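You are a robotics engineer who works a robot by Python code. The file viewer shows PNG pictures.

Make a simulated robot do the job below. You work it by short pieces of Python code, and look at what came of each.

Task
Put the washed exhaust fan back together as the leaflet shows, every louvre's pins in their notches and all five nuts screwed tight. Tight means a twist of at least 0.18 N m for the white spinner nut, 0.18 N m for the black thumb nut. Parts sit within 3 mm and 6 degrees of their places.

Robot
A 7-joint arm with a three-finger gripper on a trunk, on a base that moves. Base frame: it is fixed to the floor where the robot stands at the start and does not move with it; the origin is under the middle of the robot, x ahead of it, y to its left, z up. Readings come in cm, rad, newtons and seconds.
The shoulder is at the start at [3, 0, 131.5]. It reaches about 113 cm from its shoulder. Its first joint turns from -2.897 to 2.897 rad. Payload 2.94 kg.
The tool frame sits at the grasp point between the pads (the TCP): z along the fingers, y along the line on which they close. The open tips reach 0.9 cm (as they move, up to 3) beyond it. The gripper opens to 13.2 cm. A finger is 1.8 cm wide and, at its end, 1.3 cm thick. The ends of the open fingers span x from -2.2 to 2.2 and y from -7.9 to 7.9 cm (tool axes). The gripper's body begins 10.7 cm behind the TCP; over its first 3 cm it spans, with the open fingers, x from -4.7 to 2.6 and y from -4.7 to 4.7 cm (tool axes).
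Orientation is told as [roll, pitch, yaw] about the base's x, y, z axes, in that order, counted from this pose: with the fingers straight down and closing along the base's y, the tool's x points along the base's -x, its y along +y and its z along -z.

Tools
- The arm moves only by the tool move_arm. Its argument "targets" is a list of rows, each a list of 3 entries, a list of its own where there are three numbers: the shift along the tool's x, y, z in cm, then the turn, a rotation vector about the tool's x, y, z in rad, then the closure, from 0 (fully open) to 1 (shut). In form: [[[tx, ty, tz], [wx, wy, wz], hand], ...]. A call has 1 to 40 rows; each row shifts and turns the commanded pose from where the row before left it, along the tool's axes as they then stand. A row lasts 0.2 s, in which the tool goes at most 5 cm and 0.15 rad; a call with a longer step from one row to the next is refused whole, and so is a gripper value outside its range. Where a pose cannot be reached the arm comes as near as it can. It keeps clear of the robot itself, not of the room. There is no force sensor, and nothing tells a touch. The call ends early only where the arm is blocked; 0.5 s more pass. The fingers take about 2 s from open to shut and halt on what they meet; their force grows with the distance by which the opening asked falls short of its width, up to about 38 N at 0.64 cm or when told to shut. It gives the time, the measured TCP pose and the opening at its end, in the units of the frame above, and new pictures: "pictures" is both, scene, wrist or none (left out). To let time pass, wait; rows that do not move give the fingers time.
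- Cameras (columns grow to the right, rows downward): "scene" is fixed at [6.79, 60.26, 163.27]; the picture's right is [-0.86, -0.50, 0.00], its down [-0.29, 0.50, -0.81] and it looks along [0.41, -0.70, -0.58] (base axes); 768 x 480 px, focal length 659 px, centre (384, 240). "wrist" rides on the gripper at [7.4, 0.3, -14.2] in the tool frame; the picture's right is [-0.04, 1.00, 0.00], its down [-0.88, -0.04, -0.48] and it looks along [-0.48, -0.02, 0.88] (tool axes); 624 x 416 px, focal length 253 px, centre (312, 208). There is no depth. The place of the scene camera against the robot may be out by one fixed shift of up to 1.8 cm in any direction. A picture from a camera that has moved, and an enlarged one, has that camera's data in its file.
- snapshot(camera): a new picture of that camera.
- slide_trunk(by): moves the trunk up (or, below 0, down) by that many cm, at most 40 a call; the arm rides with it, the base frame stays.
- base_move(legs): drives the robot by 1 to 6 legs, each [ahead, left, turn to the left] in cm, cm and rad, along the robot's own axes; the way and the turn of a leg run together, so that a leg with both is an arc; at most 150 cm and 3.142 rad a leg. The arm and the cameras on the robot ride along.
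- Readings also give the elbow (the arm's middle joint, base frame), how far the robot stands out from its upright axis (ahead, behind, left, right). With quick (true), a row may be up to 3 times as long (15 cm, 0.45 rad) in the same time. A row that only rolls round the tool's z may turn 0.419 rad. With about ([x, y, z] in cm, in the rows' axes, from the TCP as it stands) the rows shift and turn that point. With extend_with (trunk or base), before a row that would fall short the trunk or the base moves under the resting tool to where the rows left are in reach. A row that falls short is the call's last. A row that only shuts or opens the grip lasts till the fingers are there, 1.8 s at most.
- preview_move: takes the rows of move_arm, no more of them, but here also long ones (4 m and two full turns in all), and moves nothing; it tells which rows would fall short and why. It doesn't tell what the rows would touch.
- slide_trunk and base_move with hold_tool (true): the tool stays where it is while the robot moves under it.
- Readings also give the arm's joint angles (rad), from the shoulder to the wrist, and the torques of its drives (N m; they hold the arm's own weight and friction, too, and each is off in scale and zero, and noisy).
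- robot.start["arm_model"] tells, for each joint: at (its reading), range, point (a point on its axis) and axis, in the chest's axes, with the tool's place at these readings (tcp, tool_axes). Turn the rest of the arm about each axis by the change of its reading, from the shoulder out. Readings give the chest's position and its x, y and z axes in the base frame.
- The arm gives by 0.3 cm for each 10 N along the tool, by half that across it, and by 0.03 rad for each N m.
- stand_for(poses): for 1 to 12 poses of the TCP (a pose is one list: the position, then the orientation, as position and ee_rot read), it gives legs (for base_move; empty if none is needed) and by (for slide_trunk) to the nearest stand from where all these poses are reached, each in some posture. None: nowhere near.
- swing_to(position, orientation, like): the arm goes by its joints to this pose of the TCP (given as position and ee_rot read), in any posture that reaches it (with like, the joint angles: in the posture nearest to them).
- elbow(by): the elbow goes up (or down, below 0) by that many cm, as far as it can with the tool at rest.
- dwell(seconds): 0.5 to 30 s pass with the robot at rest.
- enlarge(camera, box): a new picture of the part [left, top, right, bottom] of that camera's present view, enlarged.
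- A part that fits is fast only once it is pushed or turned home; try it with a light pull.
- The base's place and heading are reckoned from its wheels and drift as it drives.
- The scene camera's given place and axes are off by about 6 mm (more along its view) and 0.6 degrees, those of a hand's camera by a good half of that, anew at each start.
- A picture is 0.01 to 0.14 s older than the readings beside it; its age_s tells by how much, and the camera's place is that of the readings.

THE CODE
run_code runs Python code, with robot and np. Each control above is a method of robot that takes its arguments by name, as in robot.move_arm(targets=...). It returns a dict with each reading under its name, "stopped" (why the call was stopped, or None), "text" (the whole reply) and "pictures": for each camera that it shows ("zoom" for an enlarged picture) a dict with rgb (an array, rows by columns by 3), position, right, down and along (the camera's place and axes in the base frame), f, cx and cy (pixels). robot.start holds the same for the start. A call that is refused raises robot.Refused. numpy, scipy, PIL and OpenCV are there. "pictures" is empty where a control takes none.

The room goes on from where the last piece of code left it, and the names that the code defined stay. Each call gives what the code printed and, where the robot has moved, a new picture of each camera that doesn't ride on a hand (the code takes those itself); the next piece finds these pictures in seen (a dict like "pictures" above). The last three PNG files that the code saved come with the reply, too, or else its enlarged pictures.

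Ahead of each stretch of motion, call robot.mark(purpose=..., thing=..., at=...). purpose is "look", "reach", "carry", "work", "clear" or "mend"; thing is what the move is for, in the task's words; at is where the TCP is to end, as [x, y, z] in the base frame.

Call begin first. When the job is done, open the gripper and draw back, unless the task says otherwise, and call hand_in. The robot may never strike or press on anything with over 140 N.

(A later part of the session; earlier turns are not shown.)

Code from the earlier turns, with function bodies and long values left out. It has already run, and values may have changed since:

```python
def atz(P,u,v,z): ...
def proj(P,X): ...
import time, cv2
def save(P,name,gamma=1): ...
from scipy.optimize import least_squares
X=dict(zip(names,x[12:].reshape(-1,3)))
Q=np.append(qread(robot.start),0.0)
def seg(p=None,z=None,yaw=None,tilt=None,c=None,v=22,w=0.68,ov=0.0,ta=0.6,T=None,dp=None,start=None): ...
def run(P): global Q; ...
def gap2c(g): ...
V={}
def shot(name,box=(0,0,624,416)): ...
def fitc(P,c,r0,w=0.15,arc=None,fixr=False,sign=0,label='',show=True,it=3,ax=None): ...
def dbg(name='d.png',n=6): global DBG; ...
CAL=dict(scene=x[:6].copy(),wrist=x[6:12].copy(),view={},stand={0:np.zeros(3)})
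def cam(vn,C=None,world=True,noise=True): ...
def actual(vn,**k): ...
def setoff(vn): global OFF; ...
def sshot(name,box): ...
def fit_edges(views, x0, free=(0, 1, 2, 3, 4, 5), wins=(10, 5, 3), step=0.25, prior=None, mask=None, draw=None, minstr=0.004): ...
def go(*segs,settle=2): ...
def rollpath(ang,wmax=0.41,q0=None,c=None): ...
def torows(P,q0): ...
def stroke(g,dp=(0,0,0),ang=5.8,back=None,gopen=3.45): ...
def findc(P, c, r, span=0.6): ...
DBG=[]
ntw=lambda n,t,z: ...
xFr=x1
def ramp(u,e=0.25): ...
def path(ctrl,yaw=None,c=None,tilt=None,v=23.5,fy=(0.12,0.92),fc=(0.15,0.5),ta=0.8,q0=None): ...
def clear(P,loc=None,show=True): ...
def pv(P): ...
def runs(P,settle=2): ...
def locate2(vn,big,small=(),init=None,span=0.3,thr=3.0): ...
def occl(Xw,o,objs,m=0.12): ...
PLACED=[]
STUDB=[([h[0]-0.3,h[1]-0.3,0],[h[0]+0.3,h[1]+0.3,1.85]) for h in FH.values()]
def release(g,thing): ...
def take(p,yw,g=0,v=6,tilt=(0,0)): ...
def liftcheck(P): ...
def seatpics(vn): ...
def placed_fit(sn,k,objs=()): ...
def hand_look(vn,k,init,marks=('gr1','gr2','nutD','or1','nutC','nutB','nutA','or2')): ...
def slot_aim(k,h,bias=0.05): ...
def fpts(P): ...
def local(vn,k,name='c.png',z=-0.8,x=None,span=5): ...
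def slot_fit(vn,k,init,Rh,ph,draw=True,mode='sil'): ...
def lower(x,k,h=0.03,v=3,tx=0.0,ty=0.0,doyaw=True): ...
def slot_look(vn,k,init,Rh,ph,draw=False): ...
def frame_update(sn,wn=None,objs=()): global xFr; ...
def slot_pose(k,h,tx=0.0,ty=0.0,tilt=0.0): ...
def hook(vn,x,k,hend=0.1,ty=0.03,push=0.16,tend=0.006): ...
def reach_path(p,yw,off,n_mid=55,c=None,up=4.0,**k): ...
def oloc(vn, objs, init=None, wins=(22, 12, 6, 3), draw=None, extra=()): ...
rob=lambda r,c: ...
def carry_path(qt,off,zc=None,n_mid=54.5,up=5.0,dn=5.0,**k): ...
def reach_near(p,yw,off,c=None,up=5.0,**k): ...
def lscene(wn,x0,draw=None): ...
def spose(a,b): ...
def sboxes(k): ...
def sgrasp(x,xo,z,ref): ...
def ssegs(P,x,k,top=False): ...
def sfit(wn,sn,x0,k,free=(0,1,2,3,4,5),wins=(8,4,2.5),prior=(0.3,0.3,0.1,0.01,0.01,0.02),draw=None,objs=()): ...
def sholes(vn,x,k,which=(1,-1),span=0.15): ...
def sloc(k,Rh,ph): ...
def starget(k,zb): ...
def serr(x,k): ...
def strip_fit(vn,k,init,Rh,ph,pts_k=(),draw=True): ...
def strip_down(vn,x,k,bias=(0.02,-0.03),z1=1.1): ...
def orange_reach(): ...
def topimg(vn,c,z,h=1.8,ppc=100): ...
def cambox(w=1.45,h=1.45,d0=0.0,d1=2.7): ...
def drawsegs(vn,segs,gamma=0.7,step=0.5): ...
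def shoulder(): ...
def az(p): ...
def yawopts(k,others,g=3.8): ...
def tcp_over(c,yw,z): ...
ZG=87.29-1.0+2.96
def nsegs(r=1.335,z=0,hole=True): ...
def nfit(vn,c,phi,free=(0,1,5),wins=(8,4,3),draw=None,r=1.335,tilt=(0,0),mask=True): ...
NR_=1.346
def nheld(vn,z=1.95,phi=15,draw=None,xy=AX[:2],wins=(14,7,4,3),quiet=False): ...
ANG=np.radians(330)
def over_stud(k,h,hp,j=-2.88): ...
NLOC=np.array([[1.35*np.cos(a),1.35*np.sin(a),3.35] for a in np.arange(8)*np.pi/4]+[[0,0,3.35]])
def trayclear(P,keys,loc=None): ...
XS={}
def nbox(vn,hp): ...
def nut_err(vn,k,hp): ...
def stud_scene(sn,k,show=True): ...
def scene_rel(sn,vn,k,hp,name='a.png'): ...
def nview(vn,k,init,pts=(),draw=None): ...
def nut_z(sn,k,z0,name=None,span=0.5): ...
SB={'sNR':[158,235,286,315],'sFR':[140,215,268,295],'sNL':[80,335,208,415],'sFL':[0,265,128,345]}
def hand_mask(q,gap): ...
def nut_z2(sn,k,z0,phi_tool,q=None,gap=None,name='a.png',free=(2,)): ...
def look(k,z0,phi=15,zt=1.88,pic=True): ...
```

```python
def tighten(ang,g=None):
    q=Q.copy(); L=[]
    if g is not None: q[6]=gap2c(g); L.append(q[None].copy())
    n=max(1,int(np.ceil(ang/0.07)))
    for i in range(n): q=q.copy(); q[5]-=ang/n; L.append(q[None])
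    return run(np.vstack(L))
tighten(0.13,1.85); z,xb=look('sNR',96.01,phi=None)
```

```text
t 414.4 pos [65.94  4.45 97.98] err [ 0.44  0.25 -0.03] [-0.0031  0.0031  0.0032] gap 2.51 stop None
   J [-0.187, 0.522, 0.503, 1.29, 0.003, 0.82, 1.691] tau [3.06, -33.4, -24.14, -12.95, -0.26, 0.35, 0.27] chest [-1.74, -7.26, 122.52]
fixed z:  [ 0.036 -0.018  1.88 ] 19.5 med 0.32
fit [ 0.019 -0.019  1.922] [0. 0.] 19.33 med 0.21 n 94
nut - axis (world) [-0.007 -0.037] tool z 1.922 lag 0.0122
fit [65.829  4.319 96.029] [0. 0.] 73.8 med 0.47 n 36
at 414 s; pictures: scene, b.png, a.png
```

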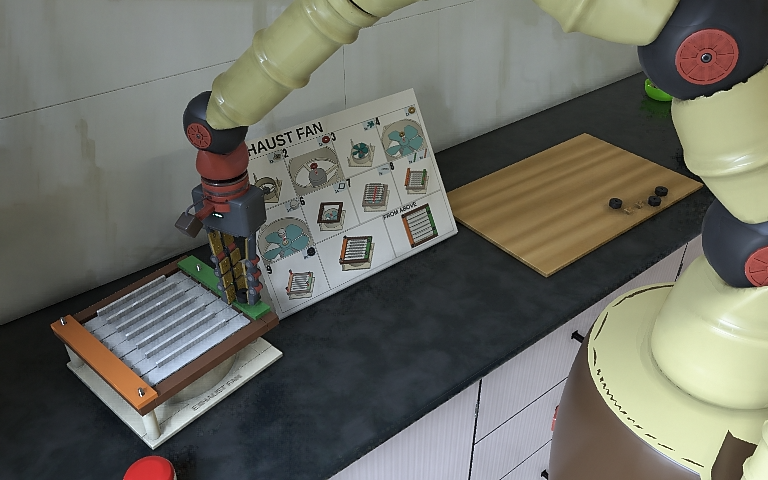

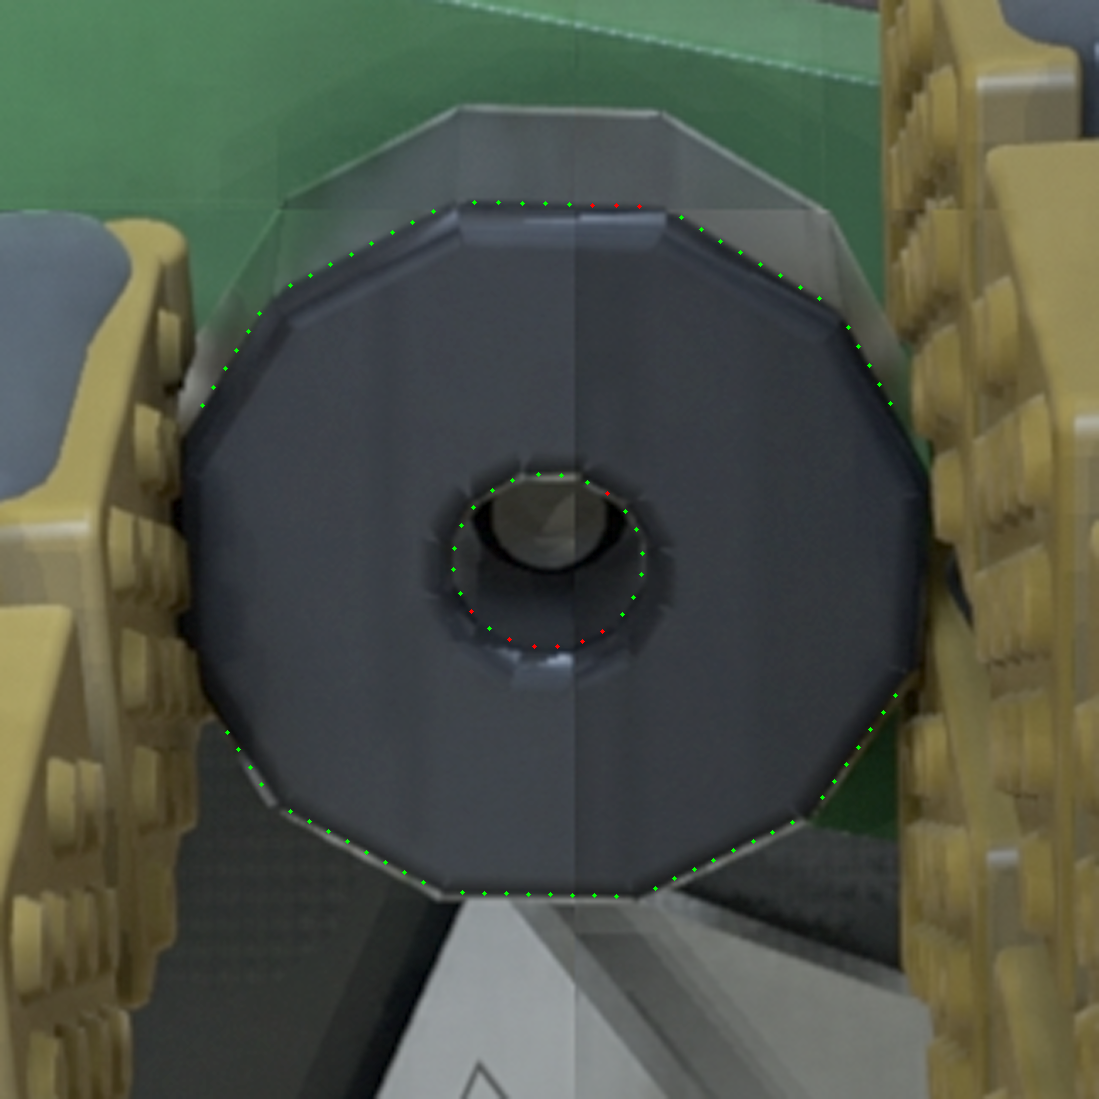

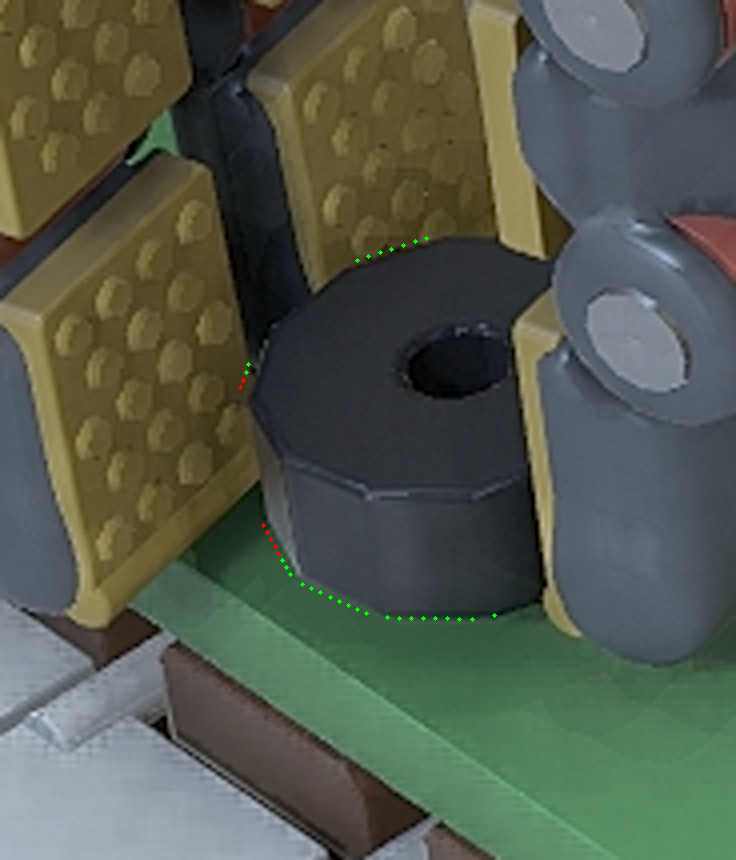

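```python
def housing_check(sn):
    P=cam(sn); out=[]
    for k in 'O':
        x=fit_edges([(P,ssegs(P,XS[k],k))],XS[k],free=(0,1,5),wins=(6,3,2),mask=lambda vi,Xw,uv:occl(Xw,P['position'],[(xFr,STUDB)],0.03)); print(k,'moved',(x-XS[k]).round(3))
sshot('s11',[30,235,286,420]); housing_check('s11')
NUTZ={'sNR':96.02}
OT=np.array([-0.4,0.6,0.2,-0.001,0.002,-0.008])
ywB=np.radians(83.6); pB=tcp_over(X['nutB'],ywB,ZG+2.0)
Qs=Q.copy(); Q[6]=gap2c(3.8)
PB=reach_near(pB,ywB,OT,c=gap2c(3.8),up=4.0); clear(PB); liftcheck(PB); print((az(PB[:,:2])-PB[:,5]).round(2)); trayclear(PB,['nutB','nutC','nutD']); Q[:]=Qs; pv(PB)
```

```text
fit [75.523 24.043 94.53 ] [0. 0.] 169.23 med 0.55 n 180
O moved [-0.022 -0.032  0.     0.     0.    -0.002]
30 rows; leaflet 5.59 studs {'sFL': 23.61, 'sNL': 19.24, 'sFR': 9.35, 'sNR': 0.0}
[[59.6, 27.4, 98.1, -86.9], [59.5, 26.6, 100.9, -86.9], [58.4, 19.7, 101.8, -85.5], [57.0, 12.0, 101.6, -73.5], [55.6, 4.2, 101.2, -56.7], [54.1, -3.5, 100.6, -40.0], [52.6, -11.2, 100.0, -23.2], [51.2, -18.8, 99.3, -6.4], [49.7, -26.5, 98.6, 10.3], [48.3, -34.2, 97.9, 27.1], [47.1, -42.0, 97.2, 43.8], [46.0, -49.7, 96.6, 60.6], [45.2, -57.5, 95.8, 76.8], [44.7, -64.3, 93.9, 83.9], [44.6, -65.1, 91.2, 84.1]]
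at + 1.5 lateral 0.25 yaw 0.0
at + 3 lateral 1.43 yaw 0.0
[ 1.7   1.7   1.69  1.65  1.58  1.44  1.25  1.05  0.83  0.62  0.4   0.18 -0.05 -0.28 -0.5  -0.73 -0.95 -1.17 -1.39 -1.6  -1.81 -2.02 -2.22 -2.41 -2.59 -2.72
 -2.78 -2.79 -2.79 -2.79]
nutB 0.8; nutC 2.08; nutD 5.6; 
every row is in reach
at 414 s; pictures: scene, 3596_zoom.png, 3597_zoom.png, 3598_zoom.png
```

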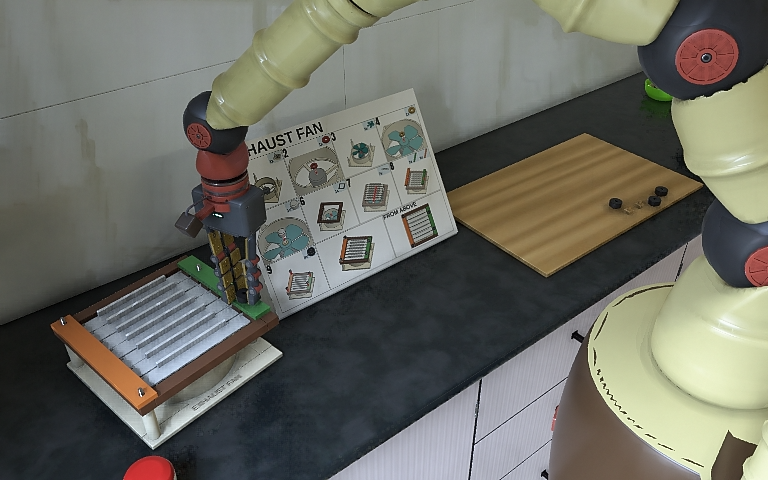

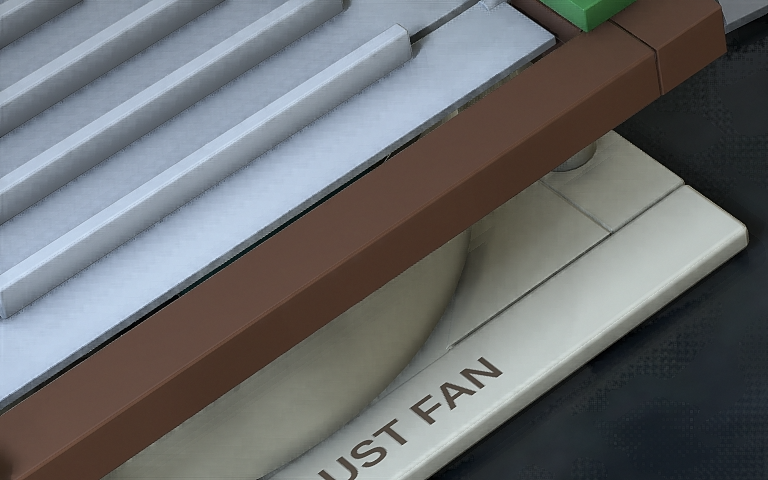

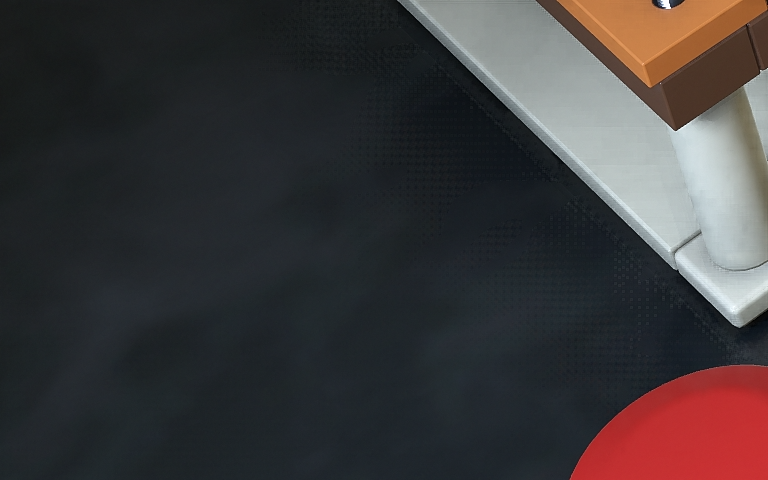

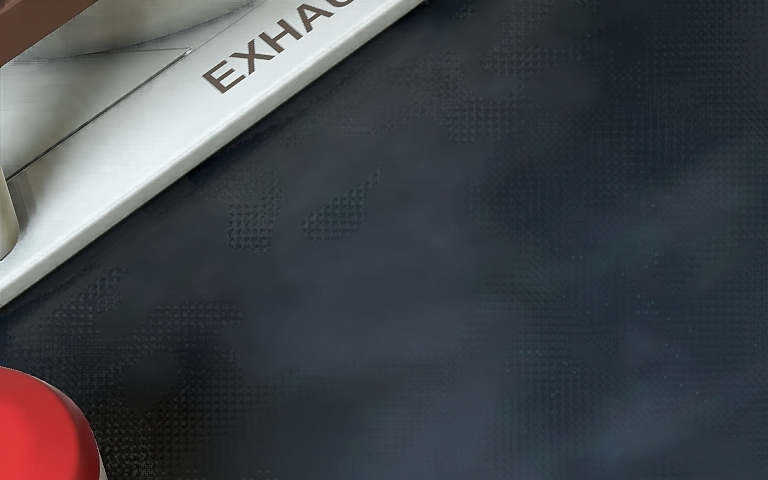

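```python
release(3.8,'black thumb nut')
robot.mark(purpose='reach',thing='black thumb nut',at=[float(v) for v in tcp_over(X['nutB'],ywB,ZG)])
PB=reach_near(pB,ywB,OT,c=gap2c(3.8),up=5.0); runs(PB)
shot('nBh'); sshot('s12',[30,235,286,420]); save(V['s12'],'c.png'); housing_check('s12')
DBG.clear(); locate2('nBh',['nutB','nutC','nutD'],init='nAh',span=0.6); dbg('b.png')
x=nfit('nBh',X['nutB'],np.radians(8.6),draw='a.png',r=NR_); x=nfit('nBh',X['nutB'],np.radians(8.6),free=(0,1,2,5),r=NR_)
```

```text
t 415.3 pos [65.86  4.41 97.92] err [ 0.36  0.21 -0.09] [-0.004   0.002  -0.0088] gap 3.82 stop None
   J [-0.187, 0.522, 0.503, 1.29, 0.002, 0.822, 1.703] tau [1.1, -32.33, -23.61, -11.85, -0.08, 0.17, 0.06] chest [-1.72, -7.33, 122.52]
t 422.4 pos [ 18.07 -76.09  91.43] err [-0.23  0.7   0.38] [-0.0051  0.0015 -0.0081] gap 3.82 stop None
   J [1.316, 0.714, 0.476, 1.127, 0.002, 0.815, -2.784] tau [0.66, -35.48, -24.27, -12.01, -0.03, 0.31, -0.14] chest [-2.14, -8.0, 122.2]
fit [75.523 24.042 94.53 ] [0. 0.] 169.23 med 0.54 n 180
O moved [-0.021 -0.032  0.     0.     0.    -0.002]
nBh noise [ 0.1156 -0.2505 -0.0321 -0.0002  0.     -0.0007] res {'nutB': 0.1, 'nutC': 0.2, 'nutD': 0.1}
off [-0.1442  0.495   0.3176 -0.0024  0.0022 -0.0056]
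fit [ 17.9   -76.272  87.301] [0. 0.] 8.75 med 0.27 n 120
in tool [-0.     0.255  4.066] flat angle to tool y -0.0
fit [ 17.901 -76.263  87.276] [0. 0.] 8.78 med 0.26 n 120
in tool [-0.01   0.255  4.092] flat angle to tool y -0.0
at 422 s; pictures: scene, c.png, b.png, a.png
```

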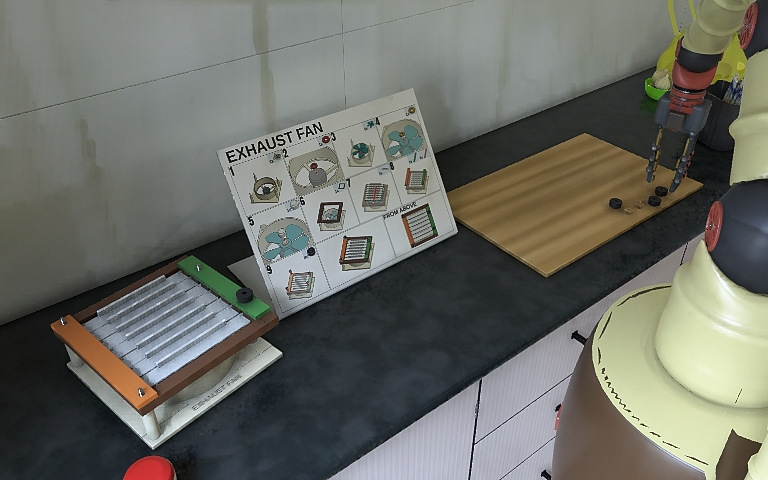

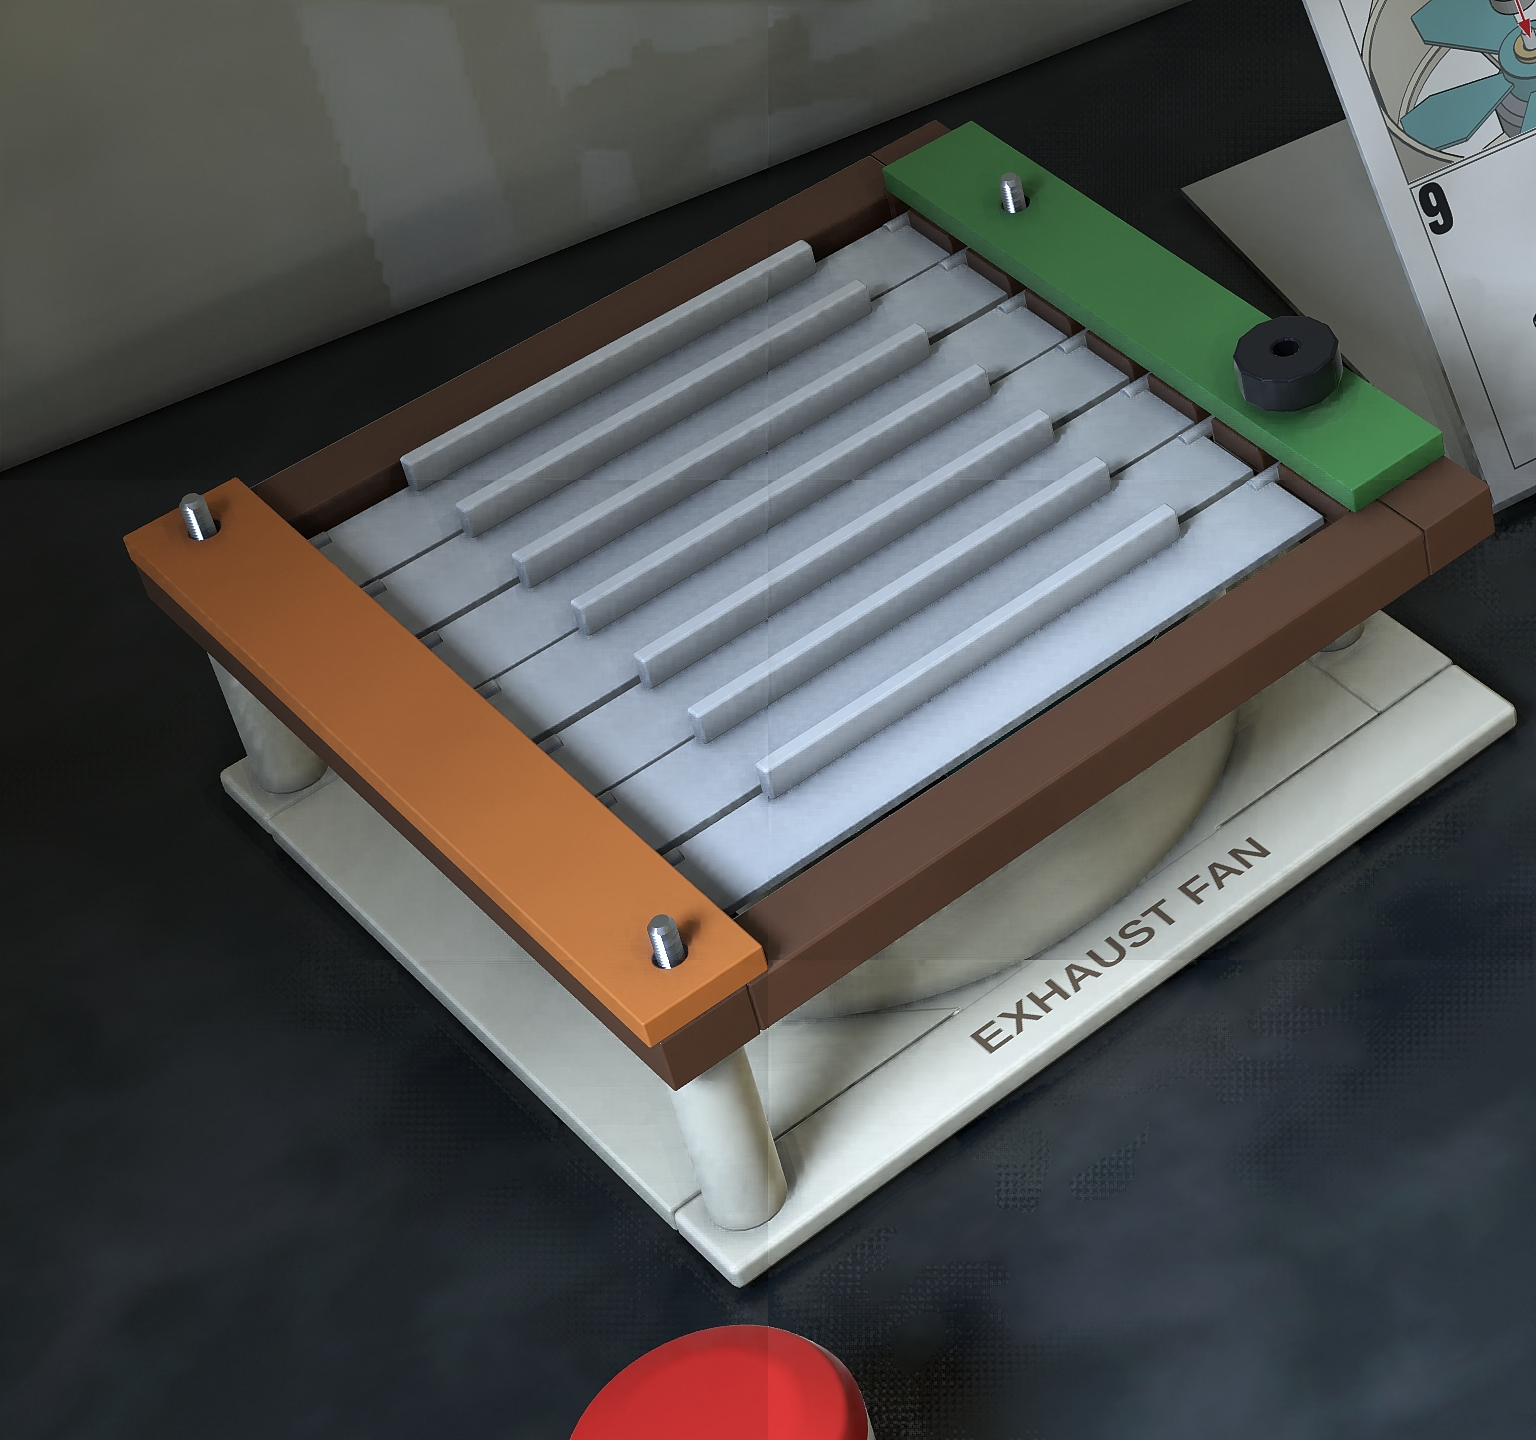

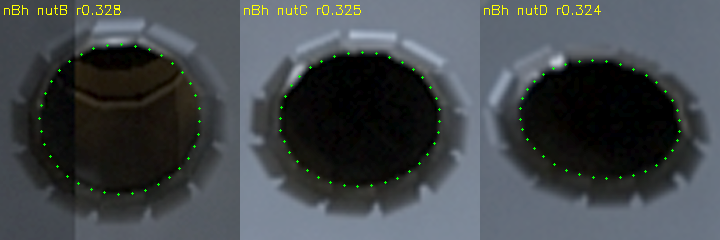

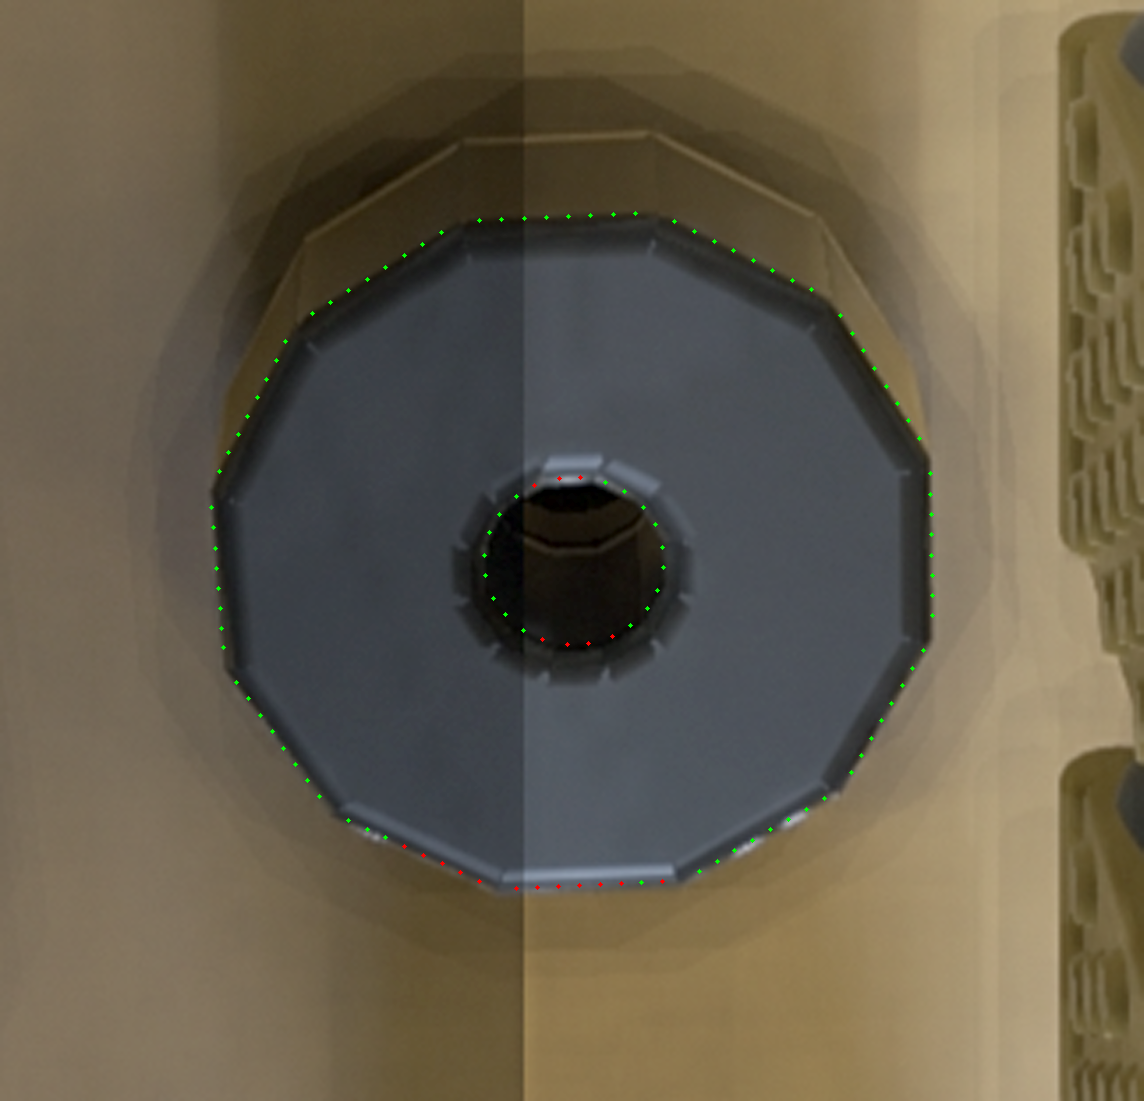

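```python
setoff('nBh'); ywB=np.radians(83.75)
take(tcp_over(X['nutB'],ywB,ZG+0.03),ywB,g=2.2)
shot('nBg',(208,104,416,277)); CAL['view']['nBg']=CAL['view']['nBh'].copy(); print(actual('nBg'))
xa,xb=nheld('nBg',z=actual('nBg')[2]-87.3,draw='a.png')
XREF={k:X[k].copy() for k in('sNR','sFR','sNL','sFL')}; xFrREF=xFr.copy(); PLREF=[(p[0].copy(),p[1]) for p in PLACED]; XSREF={k:v.copy() for k,v in XS.items()}
def shift_at(s0,s1,p,h=28):
    P0,P1=cam(s0),cam(s1); u0=proj(P0,p); u1=proj(P1,p)
    A=cv2.getRectSubPix(cv2.cvtColor(P0['rgb'],cv2.COLOR_RGB2GRAY).astype(np.float32),(2*h,2*h),tuple(map(float,u0)))
    B=cv2.getRectSubPix(cv2.cvtColor(P1['rgb'],cv2.COLOR_RGB2GRAY).astype(np.float32),(2*h+40,2*h+40),tuple(map(float,u1)))
    r=cv2.matchTemplate(B,A,cv2.TM_CCOEFF_NORMED); j,i=np.unravel_index(r.argmax(),r.shape)
    if not(0<i<40 and 0<j<40): return None,0
    dx=(r[j,i-1]-r[j,i+1])/(2*(r[j,i-1]-2*r[j,i]+r[j,i+1])); dy=(r[j-1,i]-r[j+1,i])/(2*(r[j-1,i]-2*r[j,i]+r[j+1,i]))
    return atz(P1,u1[0]+i+dx-20,u1[1]+j+dy-20,p[2])-p,float(r.max())
P0=cam('s10')
HPTS=[atz(P0,*uv,z) for uv,z in[((122,540),94.53),((234,480),94.53),((648,1030),94.53),((764,950),94.53),((970,122),94.53),((882,168),94.53),((1440,434),94.53),((1352,490),94.53),((738,1275),86.0),((1512,708),86.0),((1040,1010),86.0),((1250,865),86.0)]]+[XREF[k]-[0,0,0.3] for k in XREF]
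def housing_update(sn,apply=True):
    global xFr
    A=[];b=[]; c=xFrREF[:2]
    for p in HPTS:
        try: d,s=shift_at('s10',sn,p)
        except Exception: continue
        if s>0.93: A.append(p[:2]-c); b.append(d[:2])
    A=np.array(A);b=np.array(b); f=lambda x:(x[:2]+x[2]*A[:,::-1]*[-1,1]-b).ravel()
    s=least_squares(f,np.zeros(3),loss='cauchy',f_scale=0.02,x_scale=[1,1,0.1]); x=s.x; print('housing shift',x.round(4),'n',len(A),'res',np.median(np.abs(s.fun)).round(3))
    mv=lambda p:np.r_[p[:2]+x[:2]+x[2]*(p[:2]-c)[::-1]*[-1,1],p[2:]]
    if apply:
        for k in XREF: X[k]=mv(XREF[k])
        xFr=mv(xFrREF); xFr[5]+=x[2]
        for i,(p,bx) in enumerate(PLREF): q=mv(p); q[5]+=x[2]; PLACED[i]=(q,bx)
        for k in XS: XS[k]=mv(XSREF[k]); XS[k][5]+=x[2]
        print({k:(X[k]-XREF[k])[:2].round(3).tolist() for k in XREF})
housing_update('s12')
```

```text
OFF [-0.1442  0.495   0.3176 -0.0024  0.0022 -0.0056]
corr [-0.26  0.1  -2.09] 0.0003
t 424.2 pos [ 17.68 -75.95  89.32] err [-0.36  0.73  0.36] [-0.0005  0.001  -0.0083] gap 2.54 stop None
   J [1.319, 0.742, 0.485, 1.119, 0.0, 0.792, -2.786] tau [0.8, -36.97, -24.01, -11.48, -0.05, 0.13, 0.0] chest [-2.14, -8.02, 122.2]
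[ 17.92216973 -76.1855812   89.18540969   0.00162594   0.00390458   1.458534  ]
fixed z:  [0.071 0.001 1.885] 15.3 med 0.49
fit [ 0.049 -0.     1.944] [0. 0.] 15.06 med 0.27 n 96
housing shift [-0.0461 -0.0306 -0.002 ] n 15 res 0.004
{'sNR': [-0.064, -0.015], 'sFR': [-0.069, -0.038], 'sNL': [-0.021, -0.014], 'sFL': [-0.029, -0.055]}
at 424 s; pictures: scene, a.png
```

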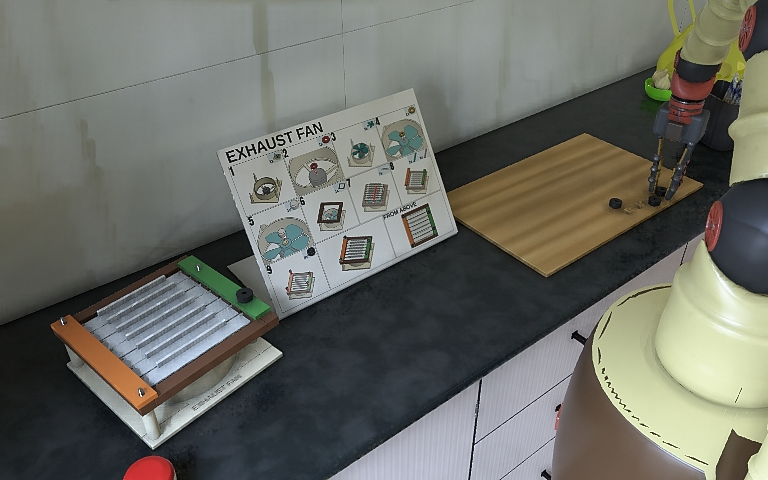

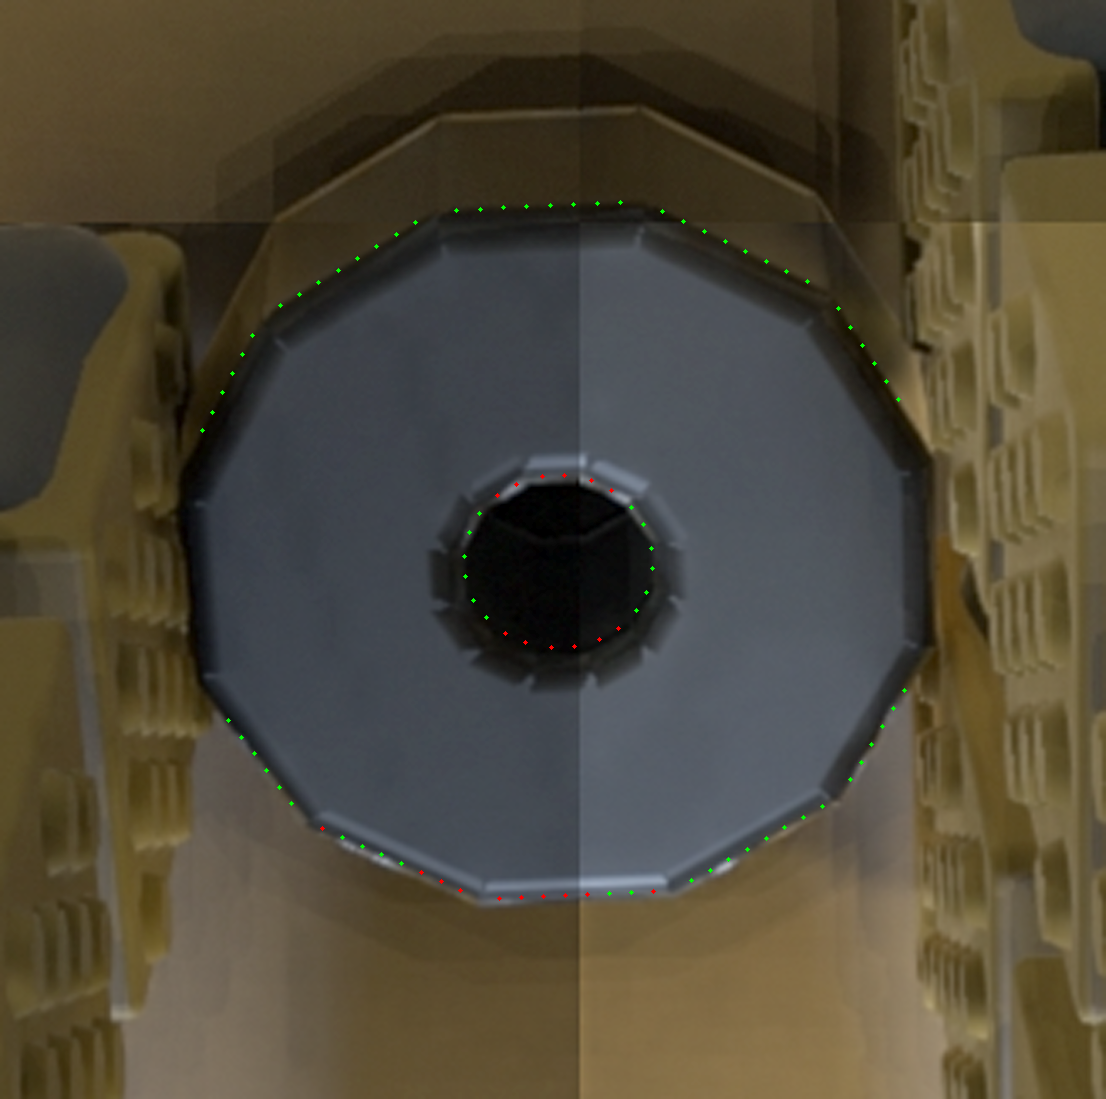

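```python
HP=np.array([0.055,0.0,1.91])
def followj(P,j1,f=(0.12,0.9),yend=None):
    P=P.copy(); N=len(P); u=np.arange(1,N+1)/N; j0=float(az(Q[:2])-Q[5]); j1=float(az(P[-1,:2])-P[-1,5])
    P[:,5]=az(P[:,:2])-(j0+(j1-j0)*ramp((u-f[0])/(f[1]-f[0]),0.15)); return P
OH=np.array([0.3,0.1,-0.05,-0.005,0.001,-0.008])
qt=over_stud('sFR',0.8,HP); pe=qt[:3]-OH[:3]; q=Q[:3]
C=[q+[0,0,3],q+[0,0,6.5],ntw(45,-45,97.5),ntw(53,-20,100.5),ntw(54,15,101.8),ntw(59,31.5,102),pe+[0,0,2.6],pe+[0,0,1.2],pe]
PC=followj(path(C,yaw=qt[5]-OH[5],tilt=-OH[3:5]),-2.88); clear(PC,NLOC); liftcheck(PC); print((az(PC[:,:2])-PC[:,5]).round(2)); pv(PC); trayclear(PC,['nutC','nutD','red','brass'],NLOC)
print(max(np.linalg.norm(r[0]) for r in torows(PC,Q)),max(np.linalg.norm(r[1]) for r in torows(PC,Q)))
X['nNR']=np.r_[X['sNR'][:2],96.02]; trayclear(PC,['nNR'],NLOC)
```

```text
29 rows; leaflet 4.05 studs {'sFL': 18.59, 'sNL': 18.3, 'sFR': 1.23, 'sNR': 3.39}
[[44.3, -65.1, 89.2, 84.1], [44.4, -64.3, 93.4, 84.5], [44.7, -56.1, 96.2, 89.0], [45.7, -47.1, 97.3, 95.9], [47.5, -38.3, 98.3, 104.7], [49.7, -29.4, 99.3, 114.7], [51.5, -20.6, 100.1, 125.4], [52.7, -11.6, 100.6, 136.5], [53.4, -2.5, 101.1, 147.6], [54.1, 6.6, 101.4, 158.0], [55.2, 15.6, 101.7, 167.3], [57.5, 24.4, 101.9, 174.4], [64.0, 30.1, 102.1, 176.1], [71.1, 29.6, 101.3, 173.1], [71.4, 29.6, 99.8, 173.0]]
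at + 1.5 lateral 0.02 yaw 0.0
at + 3 lateral 0.53 yaw 0.004
[-2.79 -2.79 -2.79 -2.8  -2.8  -2.8  -2.8  -2.81 -2.81 -2.82 -2.82 -2.83 -2.83 -2.84 -2.84 -2.85 -2.86 -2.86 -2.87 -2.87 -2.88 -2.88 -2.89 -2.89 -2.89 -2.89
 -2.89 -2.89 -2.89]
every row is in reach
nutC 1.79; nutD 5.67; red 5.85; brass 4.43; 
4.55459101485523 0.09719011032507371
nNR 2.59;
at 424 s; pictures: scene
```

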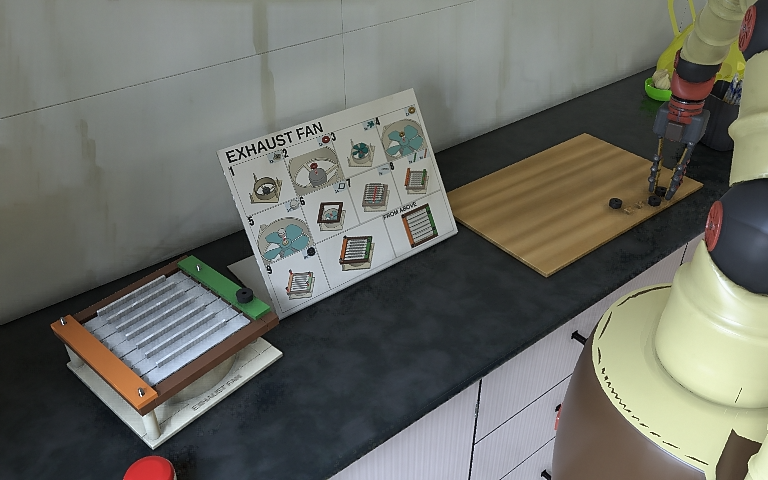

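```python
robot.mark(purpose='carry',thing='black thumb nut',at=[float(v) for v in qt[:3]-[0,0,1.4]])
runs(PC); shot('nBp'); sshot('s_nBp',SB['sFR']); save(V['s_nBp'],'b.png',0.8)
save(cv2.resize(V['nBp']['rgb'],None,fx=0.4,fy=0.4,interpolation=cv2.INTER_AREA),'a.png',0.7)
xa,xb=nheld('nBp',z=1.91)
```

```text
t 431.4 pos [77.55  2.03 99.63] err [ 0.33  0.02 -0.14] [-0.003   0.0007 -0.0079] gap 2.54 stop None
   J [-0.131, 0.82, 0.321, 0.923, 0.002, 1.068, -2.887] tau [0.6, -39.15, -25.08, -13.36, -0.13, 0.02, 0.0] chest [-1.57, -7.44, 122.18]
fixed z:  [0.067 0.01  1.91 ] 14.2 med 0.26
fit [0.058 0.009 1.93 ] [0. 0.] 14.29 med 0.25 n 95
at 431 s; pictures: scene, b.png, a.png
```

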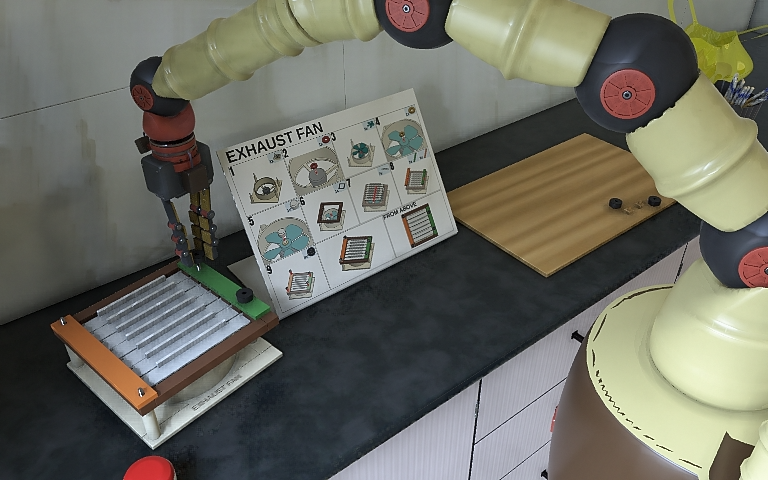

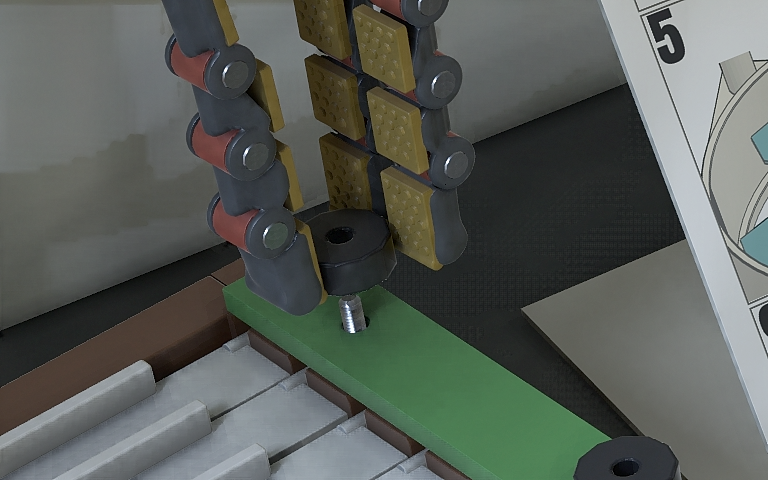

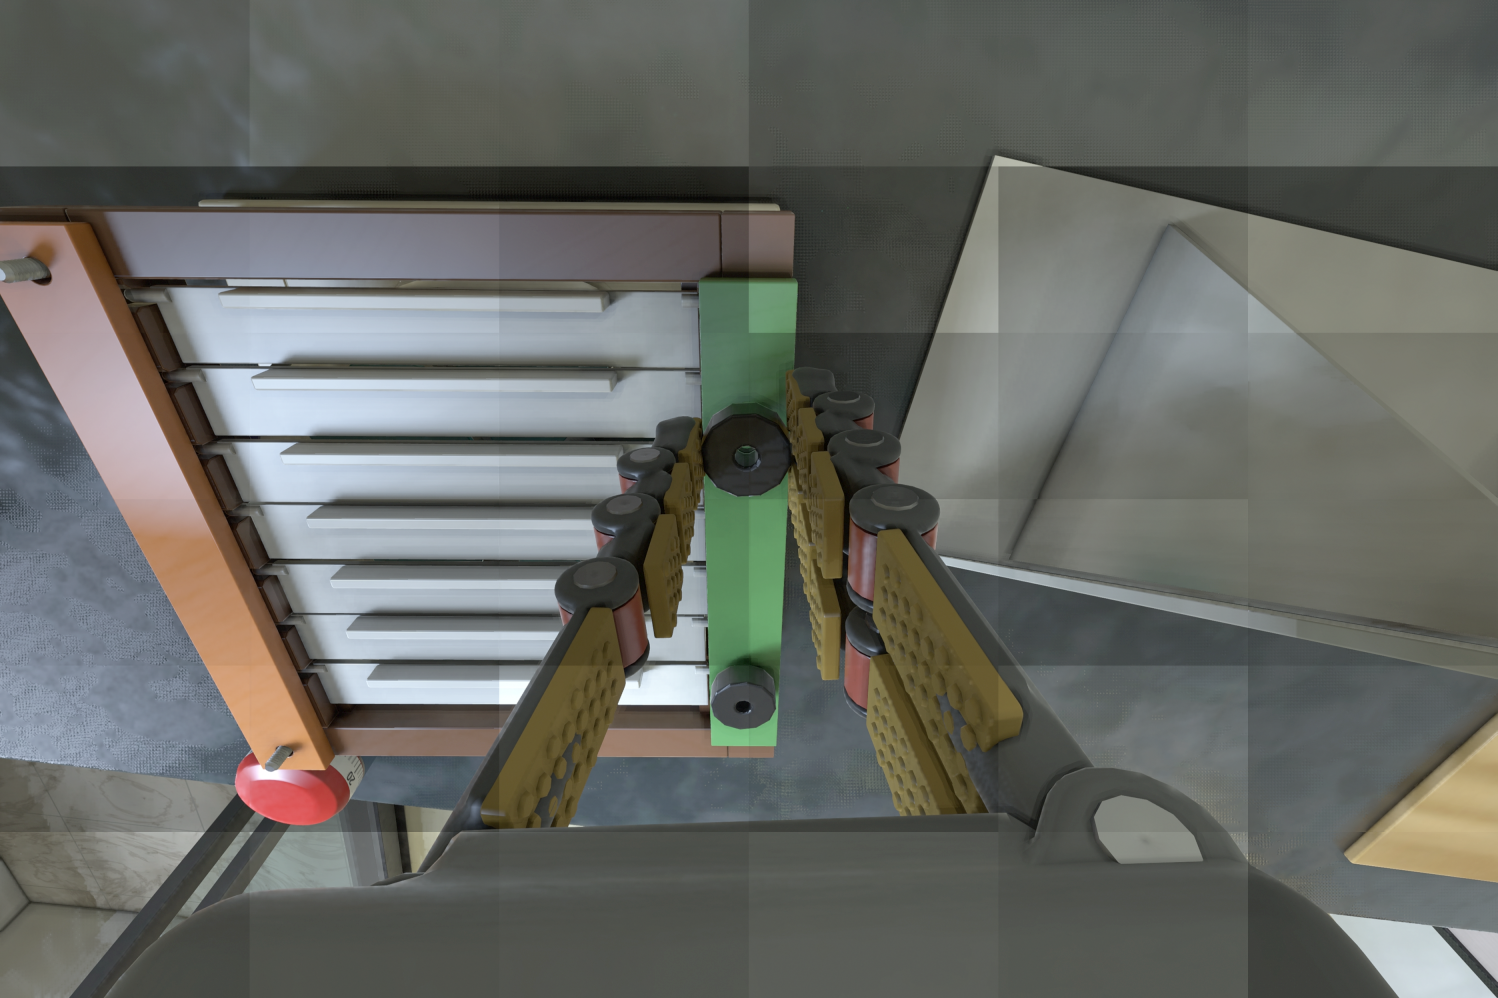

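```python
HP=np.array([0.06,0.01,1.92])
nview('nBp','sFR','nAp',['sNL'],draw='b.png'); nut_err('nBp','sFR',HP); scene_rel('s_nBp','nBp','sFR',HP); nut_z('s_nBp','sFR',97.8)
P=cam('nBp'); p=np.r_[X['sNR'][:2],96.0]; c=findc(P,p,0.325,0.3); c,r_,e=fitc(P,c,0.325,0.06,show=False); print('NR nut hole - stud',(c-p).round(3),r_)
```

```text
nBp view [-0.0156 -0.0867  0.1247  0.0004 -0.0001  0.0006] med 0.2 n 110 off [ 0.1476  0.0611 -0.2014 -0.0049  0.003  -0.006 ]
nBp boss-stud [-0.156 -0.049  0.639] axis-stud [-0.158 -0.028] tilt [0.0001 0.002 ]
nut hole seen - predicted [ 0.013 -0.006  0.   ]
s_nBp nut top z 97.66 97.628 side 0.099 score 0.36
NR nut hole - stud [-0.041  0.014  0.   ] 0.3235397924010053
at 431 s; pictures: b.png, a.png
```

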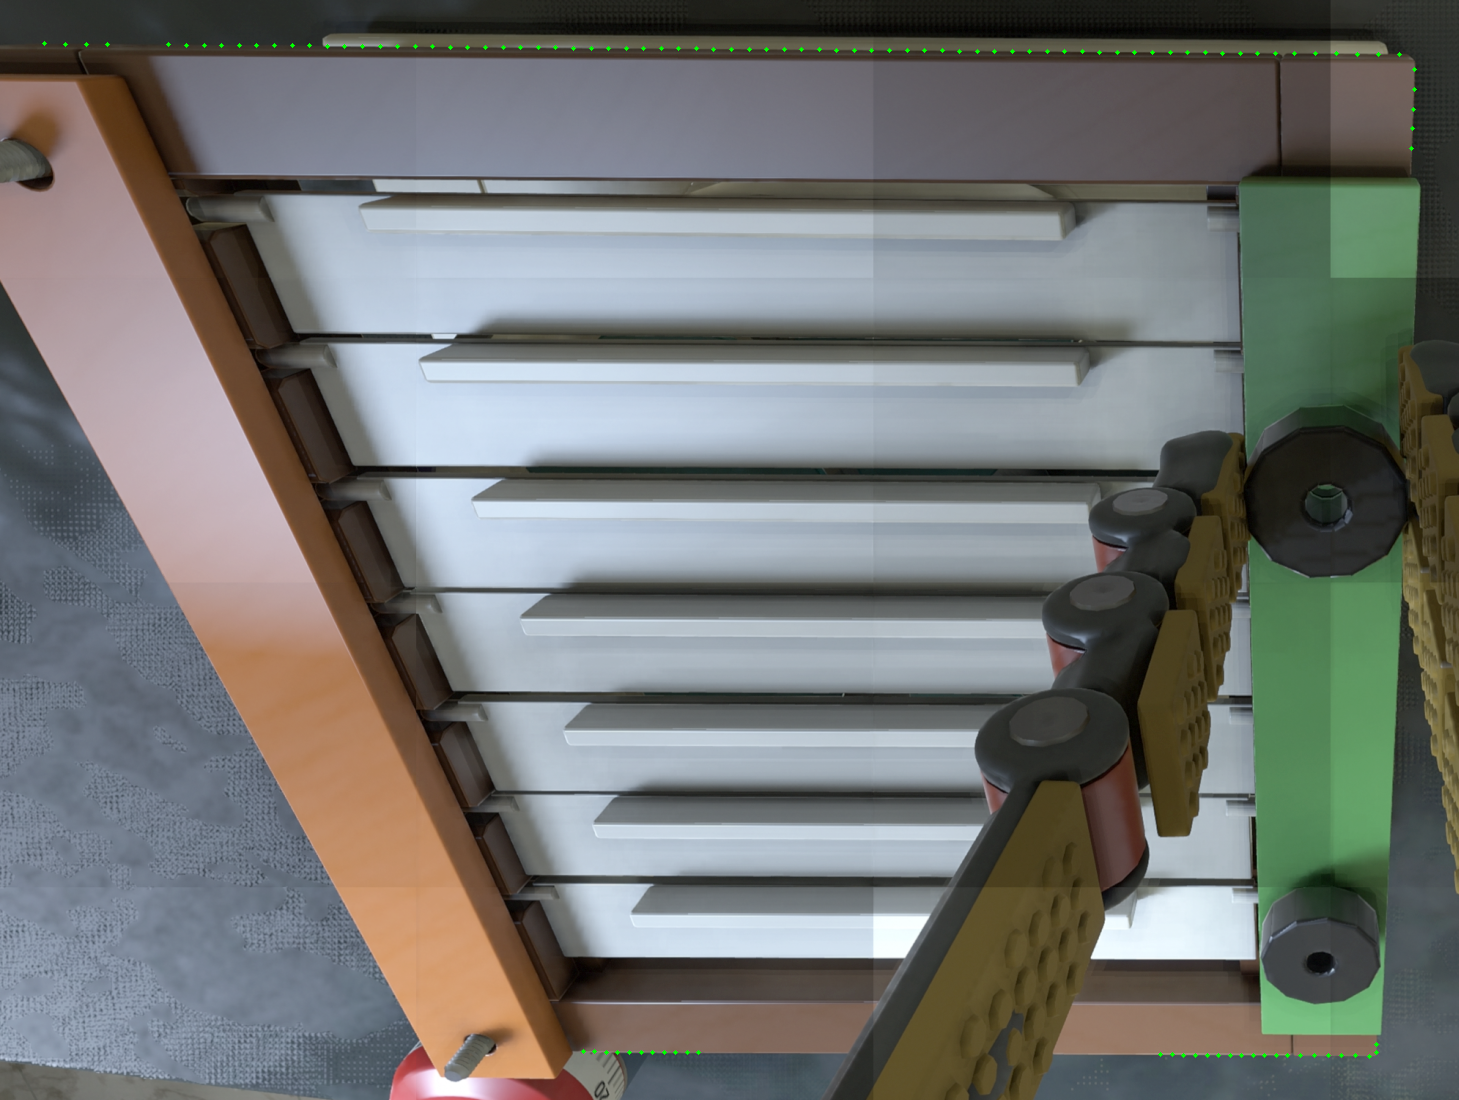

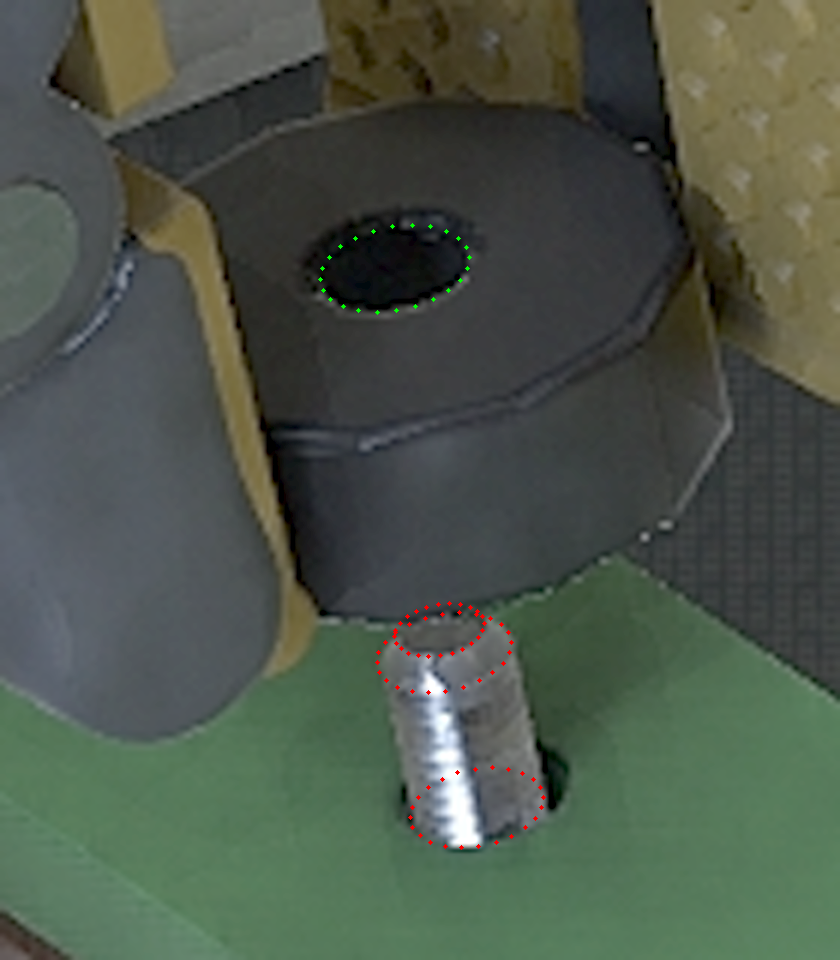

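```python
setoff('nBp')
go(seg(dp=[0.15,0.02,0],v=1.0),seg(dp=[0,0,-1.38],v=1.8,start=0.15),settle=1)
z,xb=look('sFR',96.42); nut_z('sx','sFR',96.42)
```

```text
OFF [ 0.1476  0.0611 -0.2014 -0.0049  0.003  -0.006 ]
t 433.3 pos [77.7   2.22 98.37] err [ 0.33  0.19 -0.02] [-0.005   0.001  -0.0079] gap 2.54 stop None
   J [-0.131, 0.841, 0.325, 0.915, 0.002, 1.058, -2.887] tau [-0.07, -37.68, -24.85, -13.95, 0.38, -0.4, 0.0] chest [-1.68, -7.41, 122.15]
fixed z:  [0.122 0.022 1.88 ] 14.5 med 0.48
fit [0.091 0.019 1.951] [0. 0.] 14.51 med 0.21 n 96
nut - axis (world) [ 0.032 -0.034] tool z 1.951 lag -0.0009
fit [77.579  2.107 96.428] [0. 0.] -21.55 med 0.24 n 39
sx nut top z 96.47 96.469 side 0.05 score 0.4
at 433 s; pictures: scene, b.png, a.png
```

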